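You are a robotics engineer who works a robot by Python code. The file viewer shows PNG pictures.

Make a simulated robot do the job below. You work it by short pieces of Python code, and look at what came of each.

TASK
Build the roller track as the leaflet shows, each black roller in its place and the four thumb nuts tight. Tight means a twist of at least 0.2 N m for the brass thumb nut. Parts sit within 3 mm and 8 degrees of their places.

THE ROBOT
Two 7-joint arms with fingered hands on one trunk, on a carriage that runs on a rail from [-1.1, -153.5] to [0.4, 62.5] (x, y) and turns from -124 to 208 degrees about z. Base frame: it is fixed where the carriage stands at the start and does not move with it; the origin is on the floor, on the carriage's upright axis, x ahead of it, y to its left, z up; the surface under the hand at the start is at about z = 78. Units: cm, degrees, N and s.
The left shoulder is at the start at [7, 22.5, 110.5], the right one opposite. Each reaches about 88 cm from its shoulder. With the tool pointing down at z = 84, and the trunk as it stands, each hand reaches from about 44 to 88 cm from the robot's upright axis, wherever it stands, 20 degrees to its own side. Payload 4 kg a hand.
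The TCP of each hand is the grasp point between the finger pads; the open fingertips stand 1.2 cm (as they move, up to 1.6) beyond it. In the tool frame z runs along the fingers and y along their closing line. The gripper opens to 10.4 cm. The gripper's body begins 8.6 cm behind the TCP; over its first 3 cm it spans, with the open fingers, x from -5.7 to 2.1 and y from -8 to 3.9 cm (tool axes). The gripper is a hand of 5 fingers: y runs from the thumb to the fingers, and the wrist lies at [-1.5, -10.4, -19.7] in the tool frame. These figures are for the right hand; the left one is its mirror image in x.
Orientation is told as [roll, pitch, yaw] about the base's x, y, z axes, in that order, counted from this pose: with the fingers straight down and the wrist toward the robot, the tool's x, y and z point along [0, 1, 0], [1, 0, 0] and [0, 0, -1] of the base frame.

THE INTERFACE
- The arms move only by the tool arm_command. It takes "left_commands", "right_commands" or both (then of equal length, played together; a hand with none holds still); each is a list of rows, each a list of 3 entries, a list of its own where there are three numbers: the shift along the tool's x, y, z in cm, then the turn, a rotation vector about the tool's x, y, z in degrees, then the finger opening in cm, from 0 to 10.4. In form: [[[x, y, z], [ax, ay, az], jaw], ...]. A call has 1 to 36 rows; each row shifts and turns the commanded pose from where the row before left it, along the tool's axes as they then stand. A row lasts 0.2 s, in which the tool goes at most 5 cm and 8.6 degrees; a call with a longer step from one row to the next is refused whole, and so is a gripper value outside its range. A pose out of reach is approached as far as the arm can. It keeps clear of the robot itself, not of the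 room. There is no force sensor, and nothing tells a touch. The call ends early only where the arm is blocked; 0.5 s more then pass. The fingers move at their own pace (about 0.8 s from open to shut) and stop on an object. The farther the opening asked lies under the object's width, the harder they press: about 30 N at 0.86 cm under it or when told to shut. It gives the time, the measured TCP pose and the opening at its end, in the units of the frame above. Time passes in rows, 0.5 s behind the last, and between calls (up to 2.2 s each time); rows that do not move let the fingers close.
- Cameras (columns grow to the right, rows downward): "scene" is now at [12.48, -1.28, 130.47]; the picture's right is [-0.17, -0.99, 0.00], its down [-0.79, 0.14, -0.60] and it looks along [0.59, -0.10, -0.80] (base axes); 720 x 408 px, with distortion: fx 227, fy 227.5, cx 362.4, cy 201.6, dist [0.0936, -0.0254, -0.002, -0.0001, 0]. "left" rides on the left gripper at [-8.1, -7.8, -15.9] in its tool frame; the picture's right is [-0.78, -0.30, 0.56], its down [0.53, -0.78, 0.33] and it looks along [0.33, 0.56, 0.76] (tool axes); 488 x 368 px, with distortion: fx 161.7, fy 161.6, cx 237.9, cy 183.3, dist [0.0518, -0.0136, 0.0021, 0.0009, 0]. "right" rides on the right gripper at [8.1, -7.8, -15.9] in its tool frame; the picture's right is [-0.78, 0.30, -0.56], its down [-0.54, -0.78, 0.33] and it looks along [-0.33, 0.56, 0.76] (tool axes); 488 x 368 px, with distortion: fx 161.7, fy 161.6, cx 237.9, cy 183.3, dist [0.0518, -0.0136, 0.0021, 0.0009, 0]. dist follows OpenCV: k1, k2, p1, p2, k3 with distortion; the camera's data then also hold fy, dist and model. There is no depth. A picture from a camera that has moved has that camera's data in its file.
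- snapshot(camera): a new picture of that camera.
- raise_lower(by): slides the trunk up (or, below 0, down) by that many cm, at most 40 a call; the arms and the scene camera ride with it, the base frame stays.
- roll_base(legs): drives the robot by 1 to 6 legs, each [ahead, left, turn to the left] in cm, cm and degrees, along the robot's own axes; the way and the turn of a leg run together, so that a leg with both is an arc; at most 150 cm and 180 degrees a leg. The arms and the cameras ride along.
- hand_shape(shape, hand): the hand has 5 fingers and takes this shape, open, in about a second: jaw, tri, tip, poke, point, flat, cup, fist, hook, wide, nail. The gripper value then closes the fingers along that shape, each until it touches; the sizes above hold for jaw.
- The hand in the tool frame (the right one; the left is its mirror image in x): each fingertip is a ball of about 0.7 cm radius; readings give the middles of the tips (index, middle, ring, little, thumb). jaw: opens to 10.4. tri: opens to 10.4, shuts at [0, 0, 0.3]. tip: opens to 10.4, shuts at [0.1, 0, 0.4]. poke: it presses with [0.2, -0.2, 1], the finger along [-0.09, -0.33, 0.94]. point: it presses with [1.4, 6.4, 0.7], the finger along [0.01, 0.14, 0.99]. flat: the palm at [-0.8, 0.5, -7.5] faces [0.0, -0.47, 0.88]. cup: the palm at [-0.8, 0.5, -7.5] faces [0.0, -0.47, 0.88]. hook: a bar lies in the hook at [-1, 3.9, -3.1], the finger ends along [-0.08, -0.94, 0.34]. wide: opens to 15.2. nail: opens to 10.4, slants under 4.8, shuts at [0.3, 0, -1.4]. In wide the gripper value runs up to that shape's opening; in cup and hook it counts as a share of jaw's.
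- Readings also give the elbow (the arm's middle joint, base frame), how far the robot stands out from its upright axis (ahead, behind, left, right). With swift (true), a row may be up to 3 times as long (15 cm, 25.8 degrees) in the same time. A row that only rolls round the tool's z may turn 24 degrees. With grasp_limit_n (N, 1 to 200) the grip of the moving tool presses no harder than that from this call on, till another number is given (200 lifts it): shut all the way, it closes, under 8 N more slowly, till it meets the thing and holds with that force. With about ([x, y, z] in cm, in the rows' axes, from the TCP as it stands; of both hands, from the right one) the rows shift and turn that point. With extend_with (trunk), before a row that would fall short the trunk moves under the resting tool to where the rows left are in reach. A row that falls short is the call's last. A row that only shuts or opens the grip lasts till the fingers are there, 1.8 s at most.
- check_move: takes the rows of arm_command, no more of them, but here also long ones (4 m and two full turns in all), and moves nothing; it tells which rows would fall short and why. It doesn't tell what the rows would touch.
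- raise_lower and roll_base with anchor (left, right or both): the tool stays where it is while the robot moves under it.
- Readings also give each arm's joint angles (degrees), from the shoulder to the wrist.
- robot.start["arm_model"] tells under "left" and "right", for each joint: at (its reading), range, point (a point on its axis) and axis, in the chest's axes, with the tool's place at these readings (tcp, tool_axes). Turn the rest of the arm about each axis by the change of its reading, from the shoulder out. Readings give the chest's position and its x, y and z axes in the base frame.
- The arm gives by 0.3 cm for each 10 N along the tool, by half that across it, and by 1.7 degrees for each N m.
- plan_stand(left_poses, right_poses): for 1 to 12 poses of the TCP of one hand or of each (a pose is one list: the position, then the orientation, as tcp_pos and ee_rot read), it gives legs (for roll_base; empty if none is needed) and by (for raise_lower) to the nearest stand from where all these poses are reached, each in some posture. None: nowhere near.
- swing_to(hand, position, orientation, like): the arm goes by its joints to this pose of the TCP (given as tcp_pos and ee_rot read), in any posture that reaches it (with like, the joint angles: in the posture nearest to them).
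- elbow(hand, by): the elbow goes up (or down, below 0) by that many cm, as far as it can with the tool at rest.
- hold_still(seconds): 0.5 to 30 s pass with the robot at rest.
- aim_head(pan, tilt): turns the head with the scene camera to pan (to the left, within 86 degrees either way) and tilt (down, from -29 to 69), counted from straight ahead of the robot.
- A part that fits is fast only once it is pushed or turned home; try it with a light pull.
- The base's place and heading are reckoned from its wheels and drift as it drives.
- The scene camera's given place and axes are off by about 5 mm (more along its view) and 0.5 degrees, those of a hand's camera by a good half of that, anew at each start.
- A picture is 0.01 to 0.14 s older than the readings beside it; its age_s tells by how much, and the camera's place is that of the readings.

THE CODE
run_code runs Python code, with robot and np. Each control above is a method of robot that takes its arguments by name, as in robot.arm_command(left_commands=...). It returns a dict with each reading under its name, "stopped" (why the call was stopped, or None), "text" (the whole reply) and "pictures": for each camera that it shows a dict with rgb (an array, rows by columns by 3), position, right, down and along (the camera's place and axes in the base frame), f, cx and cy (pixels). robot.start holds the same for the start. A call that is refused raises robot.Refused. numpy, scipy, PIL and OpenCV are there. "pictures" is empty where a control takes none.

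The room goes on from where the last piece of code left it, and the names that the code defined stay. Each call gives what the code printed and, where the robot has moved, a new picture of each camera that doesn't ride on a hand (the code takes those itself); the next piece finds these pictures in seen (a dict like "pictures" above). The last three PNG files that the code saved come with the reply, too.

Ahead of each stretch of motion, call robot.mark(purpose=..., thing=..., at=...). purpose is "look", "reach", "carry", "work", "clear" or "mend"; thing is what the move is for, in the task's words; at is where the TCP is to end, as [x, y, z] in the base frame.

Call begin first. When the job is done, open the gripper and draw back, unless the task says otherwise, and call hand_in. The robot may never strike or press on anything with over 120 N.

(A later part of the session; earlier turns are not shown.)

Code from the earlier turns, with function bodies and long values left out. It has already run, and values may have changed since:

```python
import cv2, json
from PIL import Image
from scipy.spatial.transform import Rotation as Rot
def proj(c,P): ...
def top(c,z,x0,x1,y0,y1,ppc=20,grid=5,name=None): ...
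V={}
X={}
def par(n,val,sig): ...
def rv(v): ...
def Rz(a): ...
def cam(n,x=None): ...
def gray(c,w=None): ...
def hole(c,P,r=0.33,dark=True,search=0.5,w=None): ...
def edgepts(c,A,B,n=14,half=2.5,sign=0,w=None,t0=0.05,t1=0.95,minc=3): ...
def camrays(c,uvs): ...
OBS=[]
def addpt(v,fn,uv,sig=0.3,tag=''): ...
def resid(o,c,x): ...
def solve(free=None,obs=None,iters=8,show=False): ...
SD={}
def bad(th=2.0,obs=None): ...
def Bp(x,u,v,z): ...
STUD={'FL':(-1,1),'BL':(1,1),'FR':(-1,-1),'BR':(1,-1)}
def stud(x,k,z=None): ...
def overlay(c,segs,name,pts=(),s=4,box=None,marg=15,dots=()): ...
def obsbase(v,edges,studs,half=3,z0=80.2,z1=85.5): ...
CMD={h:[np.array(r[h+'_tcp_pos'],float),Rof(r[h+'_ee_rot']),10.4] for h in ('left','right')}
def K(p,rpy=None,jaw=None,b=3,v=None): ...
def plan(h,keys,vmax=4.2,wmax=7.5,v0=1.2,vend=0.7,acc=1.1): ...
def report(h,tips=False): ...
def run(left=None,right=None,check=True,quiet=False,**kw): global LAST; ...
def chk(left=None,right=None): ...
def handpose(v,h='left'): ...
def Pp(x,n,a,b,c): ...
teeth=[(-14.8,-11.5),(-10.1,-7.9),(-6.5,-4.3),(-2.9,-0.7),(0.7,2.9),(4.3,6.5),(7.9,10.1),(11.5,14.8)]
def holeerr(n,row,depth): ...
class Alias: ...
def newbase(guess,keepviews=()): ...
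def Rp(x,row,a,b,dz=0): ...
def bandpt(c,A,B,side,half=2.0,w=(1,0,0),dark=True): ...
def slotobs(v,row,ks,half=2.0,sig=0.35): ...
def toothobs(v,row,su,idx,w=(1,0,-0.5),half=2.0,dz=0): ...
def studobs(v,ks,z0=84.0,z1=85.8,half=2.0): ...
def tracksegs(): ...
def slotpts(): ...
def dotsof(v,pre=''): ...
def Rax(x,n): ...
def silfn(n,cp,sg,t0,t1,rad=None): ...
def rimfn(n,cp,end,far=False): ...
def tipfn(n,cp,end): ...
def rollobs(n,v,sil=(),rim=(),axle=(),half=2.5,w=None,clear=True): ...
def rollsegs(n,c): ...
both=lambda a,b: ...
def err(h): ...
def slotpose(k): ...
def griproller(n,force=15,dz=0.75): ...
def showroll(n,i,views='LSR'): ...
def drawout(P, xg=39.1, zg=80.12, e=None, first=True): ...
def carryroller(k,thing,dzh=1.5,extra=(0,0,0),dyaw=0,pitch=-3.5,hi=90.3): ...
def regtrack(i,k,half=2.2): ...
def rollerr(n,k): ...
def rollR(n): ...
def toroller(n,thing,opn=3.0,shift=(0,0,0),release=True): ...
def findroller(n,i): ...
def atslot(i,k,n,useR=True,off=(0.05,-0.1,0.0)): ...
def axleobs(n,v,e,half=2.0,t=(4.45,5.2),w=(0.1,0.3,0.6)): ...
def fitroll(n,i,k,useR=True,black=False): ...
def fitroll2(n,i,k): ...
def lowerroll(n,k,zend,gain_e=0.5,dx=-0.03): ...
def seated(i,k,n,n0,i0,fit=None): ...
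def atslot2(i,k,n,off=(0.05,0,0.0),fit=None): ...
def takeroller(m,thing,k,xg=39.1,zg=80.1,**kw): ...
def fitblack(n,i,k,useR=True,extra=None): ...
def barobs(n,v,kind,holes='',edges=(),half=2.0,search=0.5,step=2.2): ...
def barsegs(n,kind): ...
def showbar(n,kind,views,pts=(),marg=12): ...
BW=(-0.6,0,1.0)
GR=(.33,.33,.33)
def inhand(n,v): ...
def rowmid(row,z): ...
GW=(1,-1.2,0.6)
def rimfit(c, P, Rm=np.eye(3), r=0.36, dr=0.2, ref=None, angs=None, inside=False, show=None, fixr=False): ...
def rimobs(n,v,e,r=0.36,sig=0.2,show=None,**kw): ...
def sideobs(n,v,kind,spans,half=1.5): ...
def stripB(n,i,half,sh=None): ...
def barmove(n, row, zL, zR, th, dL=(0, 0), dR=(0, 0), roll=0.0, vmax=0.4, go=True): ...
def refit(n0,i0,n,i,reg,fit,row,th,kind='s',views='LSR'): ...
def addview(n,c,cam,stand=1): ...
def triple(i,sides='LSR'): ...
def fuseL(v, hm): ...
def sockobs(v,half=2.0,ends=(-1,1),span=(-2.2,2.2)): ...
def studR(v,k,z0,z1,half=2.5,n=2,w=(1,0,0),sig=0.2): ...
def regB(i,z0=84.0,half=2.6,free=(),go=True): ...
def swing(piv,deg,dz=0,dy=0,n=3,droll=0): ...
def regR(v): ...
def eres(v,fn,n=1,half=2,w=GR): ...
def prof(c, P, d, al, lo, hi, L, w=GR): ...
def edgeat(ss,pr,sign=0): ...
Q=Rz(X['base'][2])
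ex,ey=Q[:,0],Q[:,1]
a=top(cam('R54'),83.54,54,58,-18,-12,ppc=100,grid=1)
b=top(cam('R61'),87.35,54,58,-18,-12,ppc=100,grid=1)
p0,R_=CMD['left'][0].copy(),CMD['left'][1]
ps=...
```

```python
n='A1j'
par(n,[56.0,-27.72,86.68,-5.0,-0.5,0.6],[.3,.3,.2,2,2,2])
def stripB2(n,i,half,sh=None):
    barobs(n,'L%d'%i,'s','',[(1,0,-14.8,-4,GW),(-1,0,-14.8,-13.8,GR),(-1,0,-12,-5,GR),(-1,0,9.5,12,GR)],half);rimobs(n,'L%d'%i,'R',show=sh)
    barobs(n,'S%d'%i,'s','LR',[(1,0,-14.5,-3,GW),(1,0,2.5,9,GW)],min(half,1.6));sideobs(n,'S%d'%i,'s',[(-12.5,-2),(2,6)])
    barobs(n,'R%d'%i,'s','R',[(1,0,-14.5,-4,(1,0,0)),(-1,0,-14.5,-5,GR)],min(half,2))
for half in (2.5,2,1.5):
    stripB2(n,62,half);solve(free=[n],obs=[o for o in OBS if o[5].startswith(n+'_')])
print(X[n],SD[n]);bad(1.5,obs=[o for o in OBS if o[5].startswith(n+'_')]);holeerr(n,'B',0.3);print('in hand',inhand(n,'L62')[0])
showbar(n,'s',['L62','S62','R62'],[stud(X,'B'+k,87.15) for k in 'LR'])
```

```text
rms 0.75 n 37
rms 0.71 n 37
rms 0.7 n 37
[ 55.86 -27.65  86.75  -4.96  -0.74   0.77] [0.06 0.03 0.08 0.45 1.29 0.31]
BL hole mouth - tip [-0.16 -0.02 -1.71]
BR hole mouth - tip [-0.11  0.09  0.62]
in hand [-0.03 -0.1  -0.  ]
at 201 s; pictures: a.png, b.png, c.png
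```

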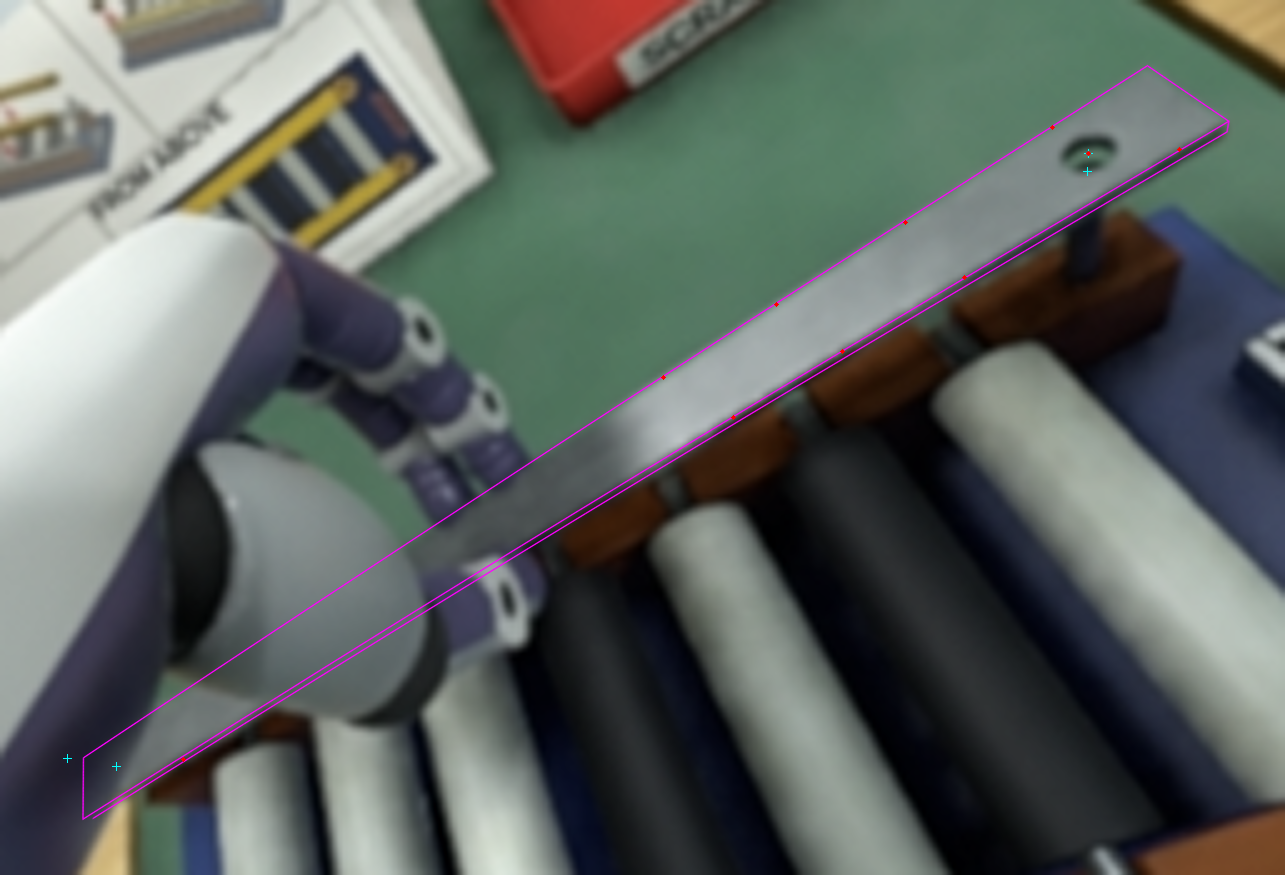

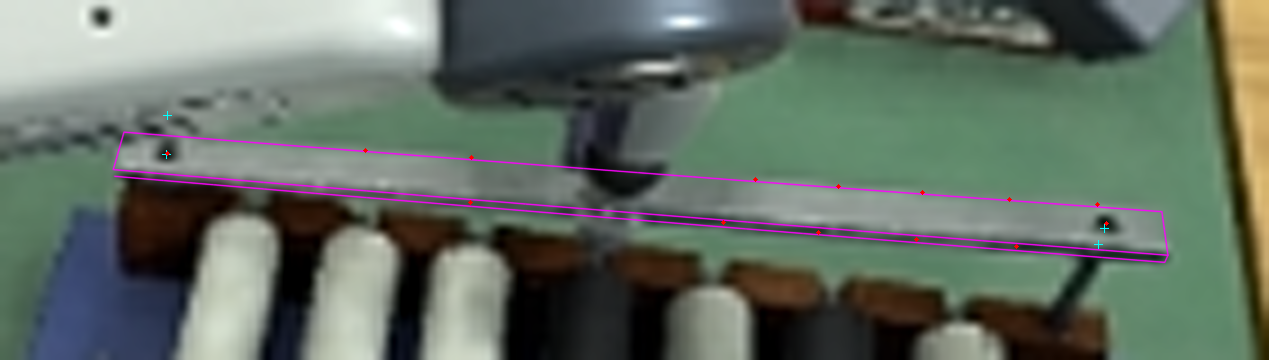

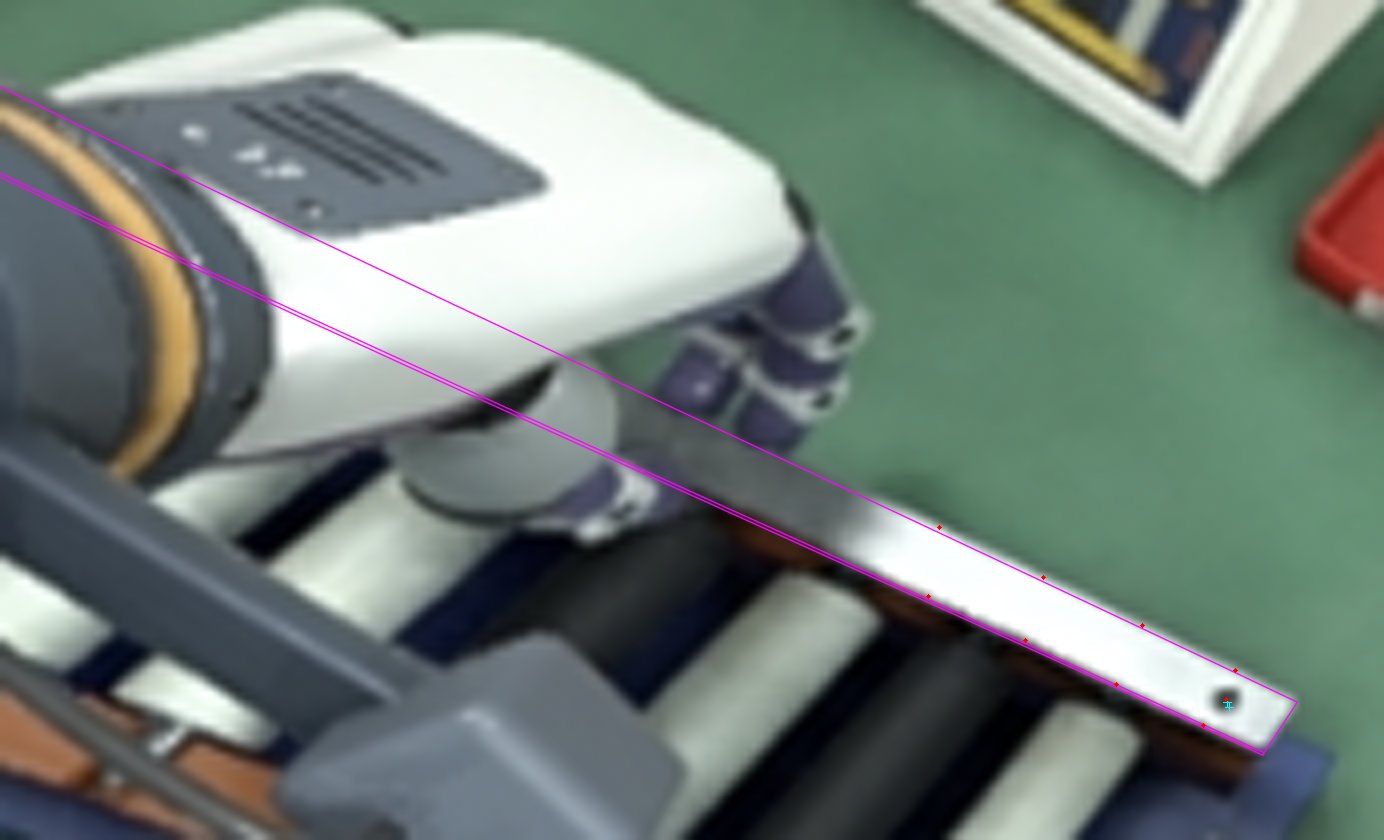

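```python
barmove('A1j','B',86.25,87.15,0.3,dL=(-0.1,0),dR=(0.0,0),vmax=0.3)
refit('A1j',62,'A1k',63,regB,stripB,'B',0.3,views='LS')
```

```text
move [ 0.09 -0.06  0.24] [3.05 0.05 0.11]
left t 202.5 pos [ 56.09 -27.6   87.08] rpy [-1.1 -2.4 -0.4] w 1.24 | err [0.05 0.14 0.07] [-0.3   0.13 -0.33] | q [69, 14, -73, 101, 32, -95, 74] chest [-0.06, -24.35, 110.61] 
left t 202.5 pos [ 56.09 -27.6   87.08] rpy [-1.1 -2.4 -0.4] w 1.24 | err [0.05 0.14 0.07] [-0.3   0.13 -0.33] | q [69, 14, -73, 101, 32, -95, 74] chest [-0.06, -24.35, 110.61] 
  tips [[-0.92, 1.24, 0.26], [0.77, 1.16, 0.39], [2.49, -0.51, -6.53], [3.69, -0.66, -6.95], [0.04, -1.35, 0.35]]
rms 0.77 n 82
rms 0.78 n 82
S63 B_BL [ 0.3 -1.3]
[array([ 0.02, -0.02, -0.1 , -0.06, -0.  ,  0.04]), array([ 0.  ,  0.  ,  0.01,  0.03, -0.01, -0.01]), array([-0.01, -0.06, -0.02, -0.05,  0.02, -0.05])]
predicted
BL hole mouth - tip [ 0.05 -0.07 -0.75]
BR hole mouth - tip [ 0.   -0.05  0.25]
rms 1.05 n 32
rms 0.78 n 38
[ 56.09 -27.7   86.95  -4.09  -0.64   0.87] [0.08 0.03 0.09 0.51 1.26 0.41]
BL hole mouth - tip [ 0.04 -0.05 -1.31]
BR hole mouth - tip [0.14 0.02 0.61]
in hand [ 0.04 -0.05  0.1 ]
at 203 s; pictures: scene, a.png, b.png
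```

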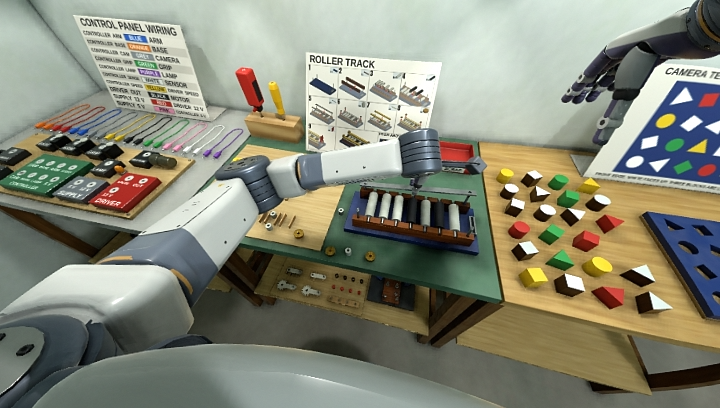

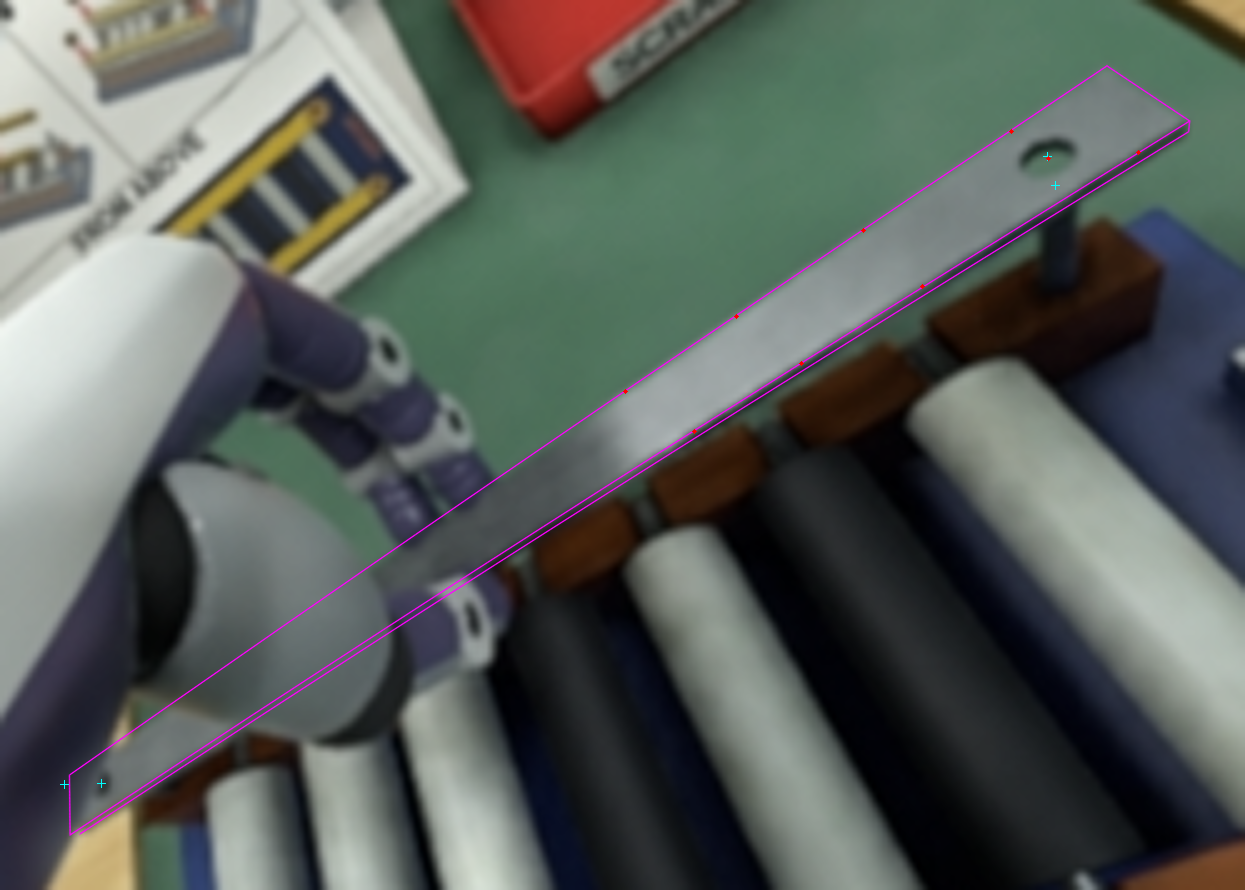

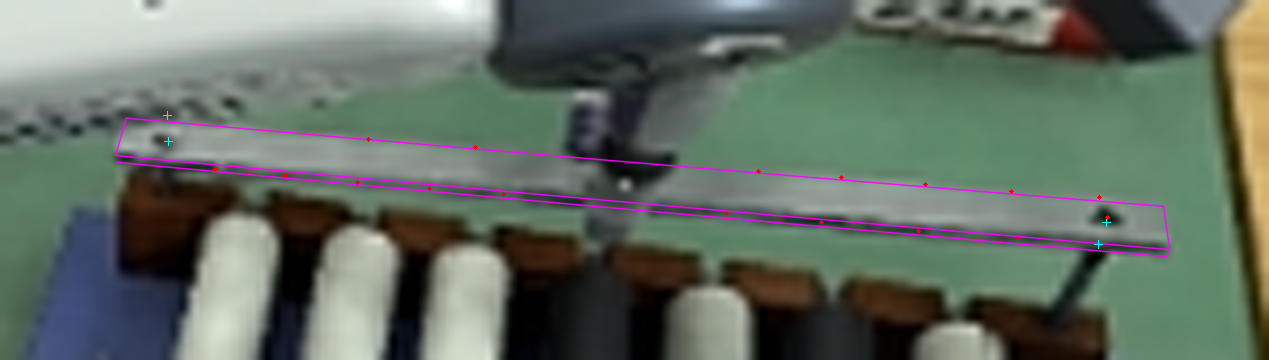

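```python
p0,R_=CMD['left'][0].copy(),CMD['left'][1]
ps=[(p0+np.array(d),rv(r)@R_,0) for d,r in (([-0.07,-0.03,0],[0.5,0,-0.15]),([-0.07,-0.03,-0.03],[1.2,0,-0.15]),([-0.07,-0.03,-0.15],[1.8,0,-0.15]))]
run(ps,quiet=True);report('left',True)
def refit(n0,i0,n,i,reg,fit,row,th,kind='s',views='LSR',tilts=(0,-2,2,-4,4)):
    triple(i);reg(i);p,R=handpose('L%d'%i);ih=inhand(n0,'L%d'%i0);best=None
    q0=np.r_[p+R@ih[0],Rot.from_matrix(R@ih[1]).as_rotvec(degrees=True)];par(n,q0,1);print('predicted');holeerr(n,row,th)
    import io,contextlib
    for t in tilts:
        par(n,q0+[0,0,0,t,0,0],[.3,.3,.2,3,2,2])
        with contextlib.redirect_stdout(io.StringIO()):
            try:
                for half in (2.2,1.5):
                    fit(n,i,half);solve(free=[n],obs=[o for o in OBS if o[5].startswith(n+'_')])
            except Exception as ex_: continue
        r=np.concatenate([resid(o,cam(o[0]),X)/o[4] for o in OBS if o[5].startswith(n+'_')]);sc=np.sum(np.exp(-r**2/2))
        if best is None or sc>best[0]+0.5: best=(sc,X[n].copy(),t,len(r))
        if t==0 and sc>0.8*len(r) and len(r)>=34: break
    par(n,best[1],[.3,.3,.2,3,2,2]);fit(n,i,1.5);solve(free=[n],obs=[o for o in OBS if o[5].startswith(n+'_')])
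    print(best[0],best[2:],X[n],SD[n]);bad(1.5,obs=[o for o in OBS if o[5].startswith(n+'_')]);holeerr(n,row,th);print('in hand',inhand(n,'L%d'%i)[0])
    showbar(n,kind,[s+str(i) for s in views],[stud(X,row+k,87.15) for k in 'LR'])
refit('A1k',63,'A1l',64,regB,stripB,'B',0.3,views='LS')
```

```text
left t 203.5 pos [ 56.02 -27.76  87.  ] rpy [ 0.7 -2.4 -0.4] w 1.13 | err [0.05 0.01 0.14] [-0.3   0.12 -0.1 ] | q [69, 13, -74, 100, 32, -96, 74] chest [-0.06, -24.34, 110.6] 
  tips [[-0.92, 1.24, 0.26], [0.77, 1.16, 0.39], [2.49, -0.51, -6.53], [3.69, -0.66, -6.95], [0.04, -1.35, 0.35]]
rms 2.24 n 80
rms 0.73 n 84
[array([-0.01,  0.13, -0.08,  0.07,  0.04,  0.14]), array([-0.  ,  0.  ,  0.01,  0.03, -0.01, -0.  ]), array([-0.01, -0.07, -0.01, -0.06,  0.03, -0.04])]
predicted
BL hole mouth - tip [-0.13 -0.   -0.99]
BR hole mouth - tip [0.05 0.02 0.03]
rms 0.54 n 39
34.28296256763463 (0, 39) [ 56.   -27.76  86.74  -0.65  -2.15   0.7 ] [0.05 0.03 0.07 0.44 1.31 0.29]
BL hole mouth - tip [ 0.   -0.05 -0.72]
BR hole mouth - tip [ 0.02 -0.05 -0.41]
in hand [-0.03 -0.01  0.18]
at 203 s; pictures: scene, a.png, b.png
```

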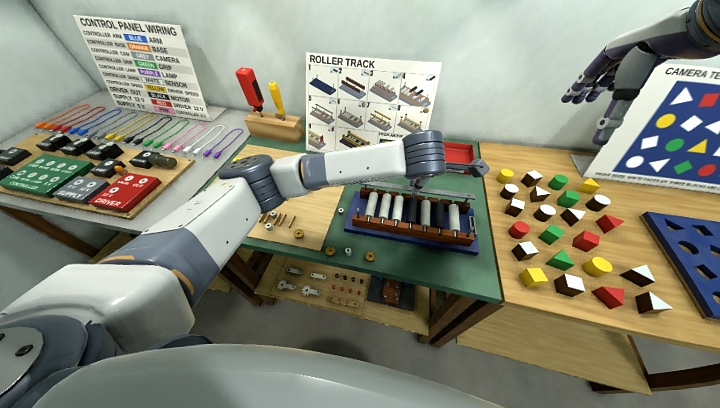

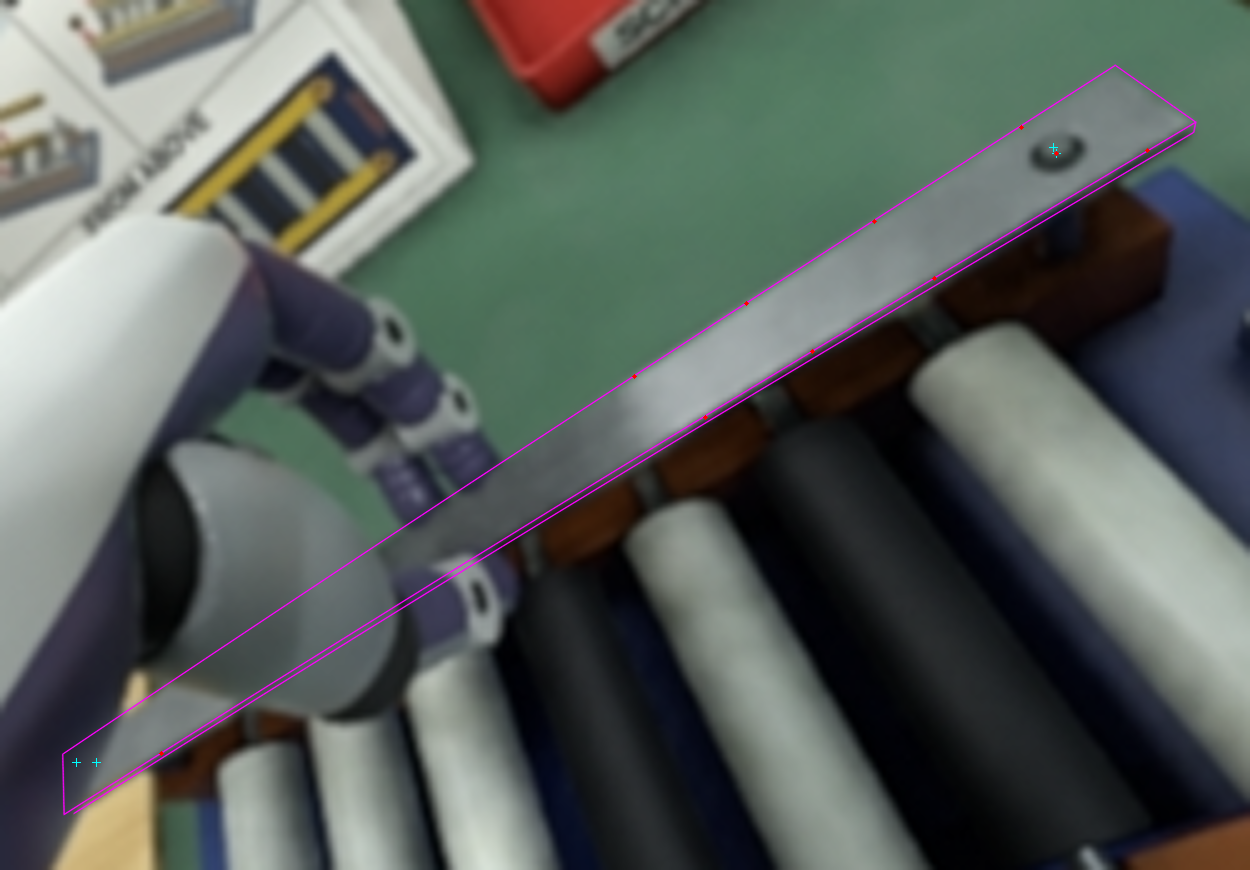

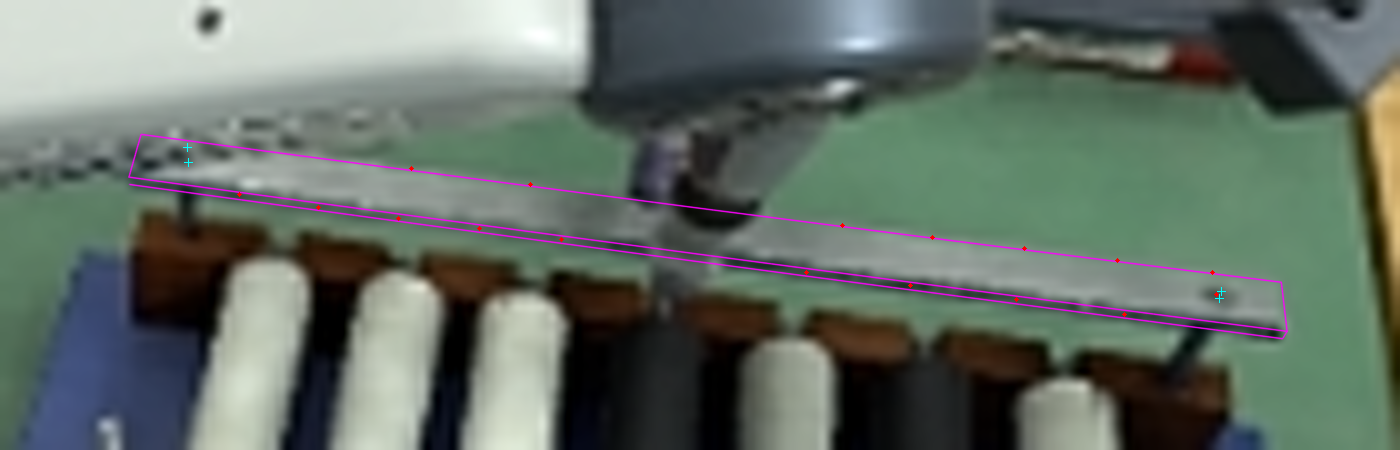

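```python
p0,R_=CMD['left'][0].copy(),CMD['left'][1]
R1=rv([0.4,0,0])@R_
ps=plan('left',[K(p0+[0,0.03,-1.45],R1)],vmax=0.4,v0=0.25,vend=0.3)
run(ps,quiet=True);report('left',True)
refit('A1l',64,'A1m',65,regB,stripB,'B',0.3,views='LS')
```

```text
left t 204.5 pos [ 56.03 -27.8   85.46] rpy [ 1.3 -2.8 -0.5] w 1.13 | err [ 0.06 -0.06  0.05] [-0.1  -0.28 -0.18] | q [68, 13, -75, 100, 30, -95, 74] chest [-0.05, -24.35, 110.61] 
  tips [[-0.92, 1.24, 0.26], [0.77, 1.16, 0.39], [2.49, -0.51, -6.53], [3.69, -0.66, -6.95], [0.04, -1.35, 0.35]]
rms 0.94 n 76
rms 0.92 n 76
S65 B_BL [-0.5 -0.8]
S65 B_BR [1.3 0. ]
[array([ 0.03,  0.09, -0.  , -0.  ,  0.05,  0.19]), array([ 0.02, -0.  , -0.01,  0.02, -0.01, -0.01]), array([-0.01, -0.06, -0.01, -0.05,  0.03, -0.05])]
predicted
BL hole mouth - tip [ 0.02 -0.09 -2.08]
BR hole mouth - tip [ 0.03 -0.09 -2.01]
rms 0.87 n 38
29.69802931463496 (0, 38) [ 56.12 -27.77  84.9   -0.89  -5.76   0.37] [0.06 0.03 0.08 0.5  1.48 0.3 ]
S65 A1m_e10 [1.  0.9]
BL hole mouth - tip [ 0.22 -0.06 -2.62]
BR hole mouth - tip [ 0.07 -0.06 -2.19]
in hand [-0.01  0.08  0.54]
at 205 s; pictures: scene, a.png, b.png
```

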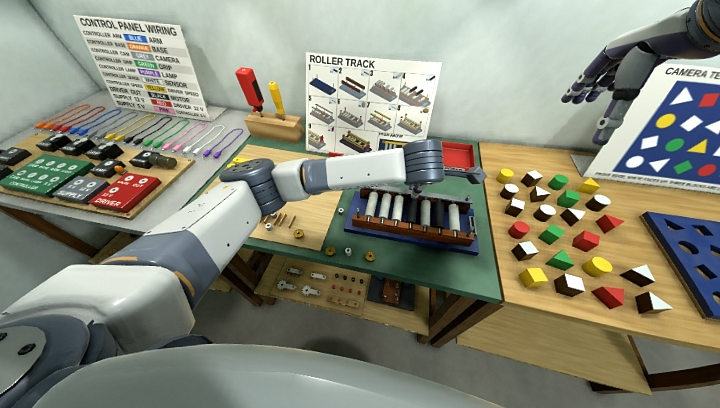

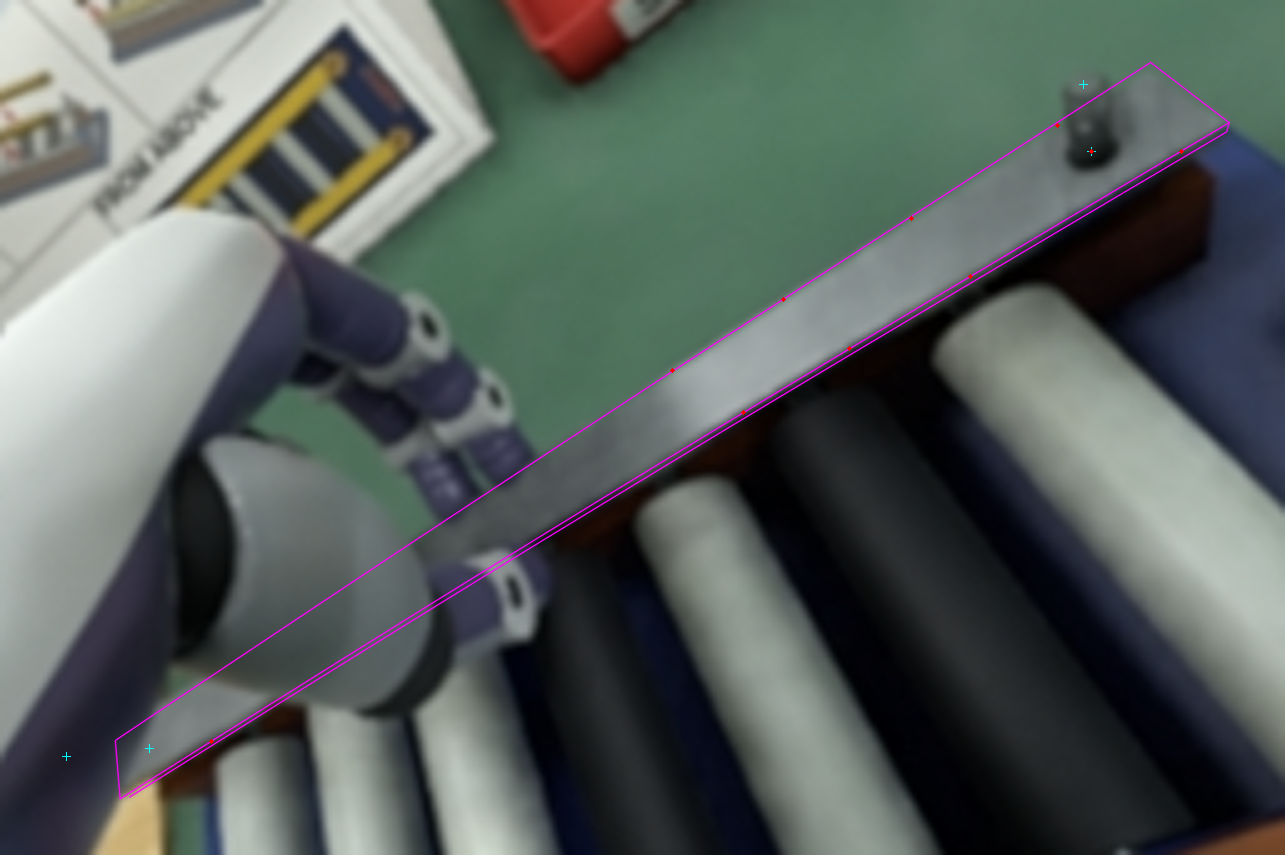

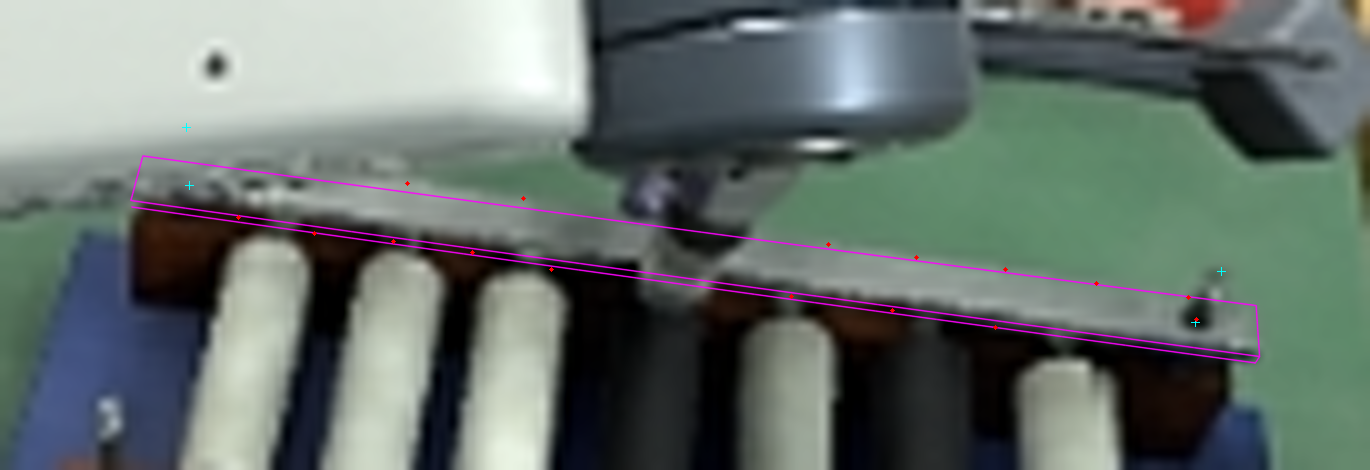

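```python
robot.mark(purpose='clear',thing='first steel strip',at=[56.0,-27.8,88.0])
p0,R_=CMD['left'][0].copy(),CMD['left'][1]
run([(p0+[0,0,-0.1],R_,2.1)],quiet=True);report('left',True)
triple(66);n='A1s'
par(n,np.r_[rowmid('B',83.85),0,0,X['base'][2]],1)
showbar(n,'s',['L66','S66','R66'],[stud(X,'B'+k,87.15) for k in 'LR'])
OBS[:]=[o for o in OBS if not(o[0][1:].isdigit() and 57<=int(o[0][1:])<=66)]
```

```text
left t 205.7 pos [ 55.98 -27.87  85.49] rpy [ 1.3 -2.8 -0.5] w 1.99 | err [ 0.01 -0.13  0.18] [-0.1  -0.28 -0.18] | q [68, 13, -75, 100, 30, -95, 74] chest [-0.08, -24.33, 110.6] 
  tips [[-0.86, 1.51, 0.43], [0.78, 1.63, 0.36], [2.49, -0.51, -6.53], [3.69, -0.66, -6.95], [0.02, -1.79, 0.28]]
at 207 s; pictures: scene, a.png, b.png, c.png
```

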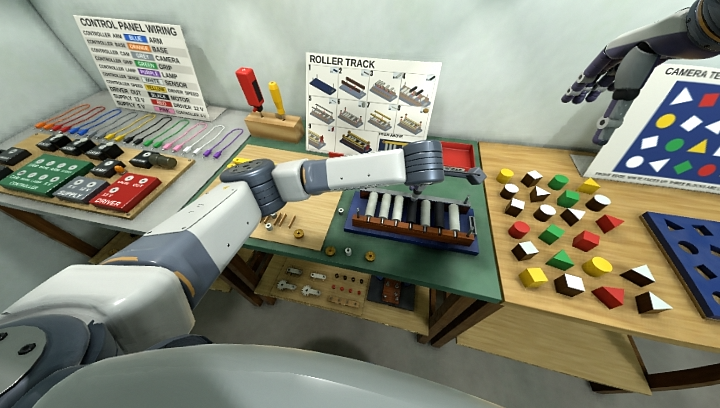

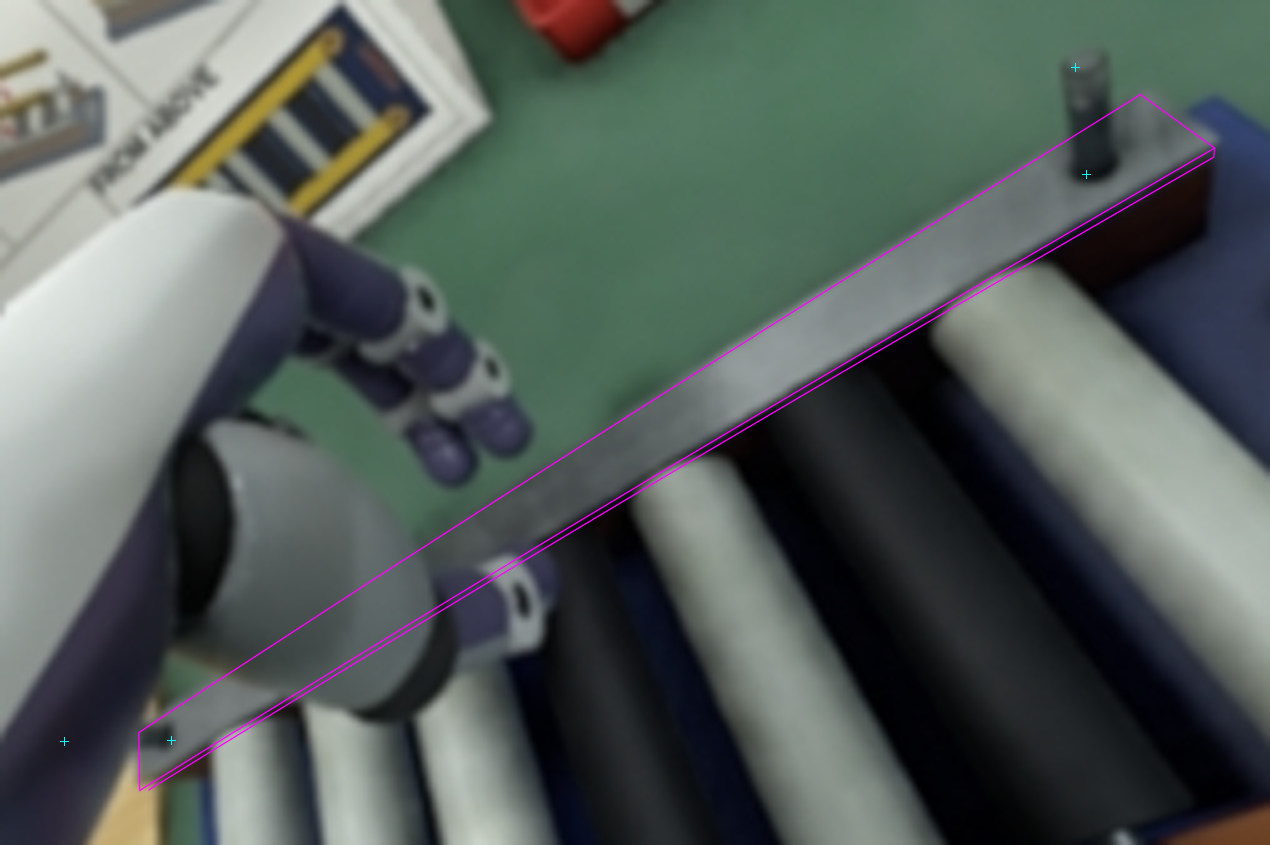

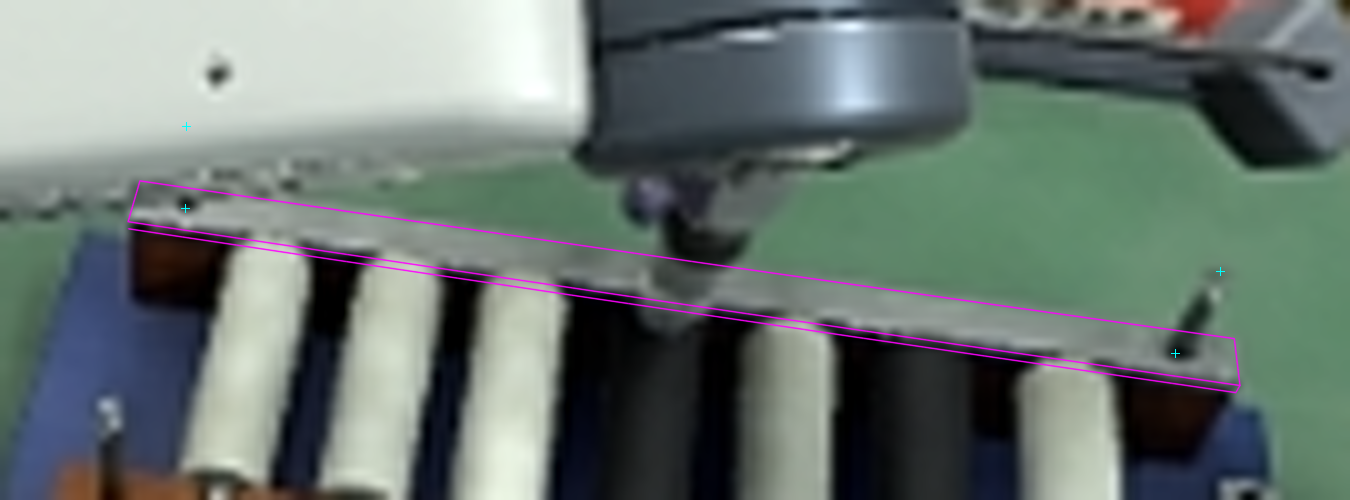

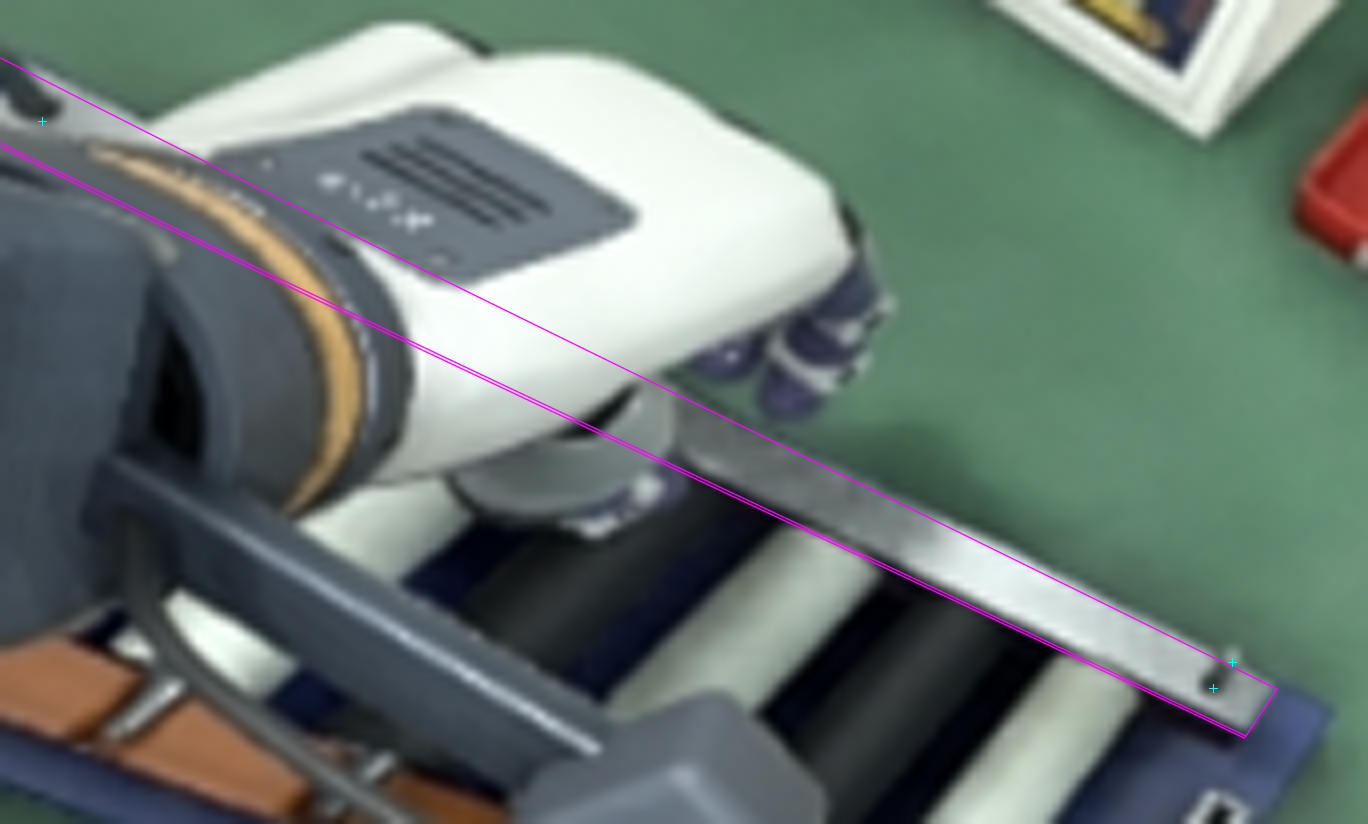

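```python
p0=CMD['left'][0].copy()
T=np.array([55.92,18.12,82.2])-np.array([0.05,-0.05,-0.15])
ps=plan('left',[K(p0+[0,0,2.2],b=0.5,v=1.5),K([p0[0],p0[1]+1,90.5],b=3),K([T[0],T[1],89.5],[0.3,-1.5,-0.2],2.1,b=5),K(T)],v0=0.7)
assert 'every row is in reach' in chk(ps)
robot.mark(purpose='reach',thing='second steel strip',at=[55.9,18.1,80.0])
run(ps);report('left',True)
triple(67)
par('A2b',X['A2'],[1,1,0.05,0.1,0.1,2]);par('G1',[59.7,18.1,80.17,0,0,-0.46],[1,1,0.15,0.1,0.1,2]);par('G2',[63.6,18.1,80.17,0,0,0.8],[1,1,0.15,0.1,0.1,2])
YW=(0.5,0.5,-1)
for half in (2.5,1.5):
    barobs('A2b','L67','s','LR',[(1,0,-14.5,-10.5,BW),(1,0,-7.5,-1,BW),(-1,0,-14.5,-10.5,GR),(-1,0,-7.5,-2,GR)],half)
    barobs('A2b','S67','s','LR',[(1,0,-14.5,-10.5,BW),(1,0,-7.5,-1,BW)],min(half,1.5))
    barobs('G1','L67','g','R',[(1,0,-13,-10.5,YW),(1,0,-7.5,-1,YW),(-1,0,-13,-10.5,GR),(-1,0,-7.5,-3,GR)],half)
    barobs('G1','S67','g','R',[(1,0,-13,-10.5,YW),(1,0,-7.5,-1,YW)],min(half,1.5))
    solve(free=['A2b','G1','gw'],obs=[o for o in OBS if o[5][:3]=='G1_' or o[5][:4]=='A2b_'],show=True)
showbar('A2b','s',['L67']);overlay(cam('L67'),barsegs('G1','g'),'b.png',[],None,dots=dotsof('L67','G1_'));
print(handpose('L67')[0]-CMD['left'][0])
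```

```text
17 rows: every row is in reach
left fingertips at the last pose, as now bent (base frame): [[57.6, 17.2, 81.8], [57.7, 18.9, 81.8], [55.4, 20.6, 88.6], [55.3, 21.8, 89.1], [54.2, 18.1, 81.8]]
left t 210.6 pos [56.16 18.13 81.92] rpy [ 0.3 -1.7 -0.6] w 2.2 | err [ 0.29 -0.04 -0.43] [-0.  -0.2 -0.4] | q [53, 76, -62, 102, 60, -50, 32] chest [-0.14, -24.07, 110.35] 
left t 210.6 pos [56.16 18.13 81.92] rpy [ 0.3 -1.7 -0.6] w 2.2 | err [ 0.29 -0.04 -0.43] [-0.  -0.2 -0.4] | q [53, 76, -62, 102, 60, -50, 32] chest [-0.14, -24.07, 110.35] 
  tips [[-0.94, 1.72, 0.44], [0.84, 1.74, 0.39], [2.5, -0.74, -5.58], [3.54, -0.92, -6.22], [0.01, -1.91, 0.25]]
rms 0.27 n 30
gw [1.02] [0.02]
A2b [56.01 18.06 79.86 -0.04 -0.   -0.56] [0.02 0.02 0.03 0.09 0.1  0.11]
G1 [59.82 18.03 80.12  0.01  0.   -0.5 ] [0.08 0.04 0.1  0.1  0.1  0.28]
rms 0.29 n 30
gw [1.03] [0.02]
A2b [56.02 18.06 79.86 -0.04 -0.   -0.59] [0.02 0.02 0.03 0.09 0.1  0.11]
G1 [59.84 18.03 80.12  0.01  0.   -0.56] [0.08 0.04 0.1  0.1  0.1  0.29]
[ 0.29 -0.1  -0.44]
at 211 s; pictures: scene, a.png, b.png
```

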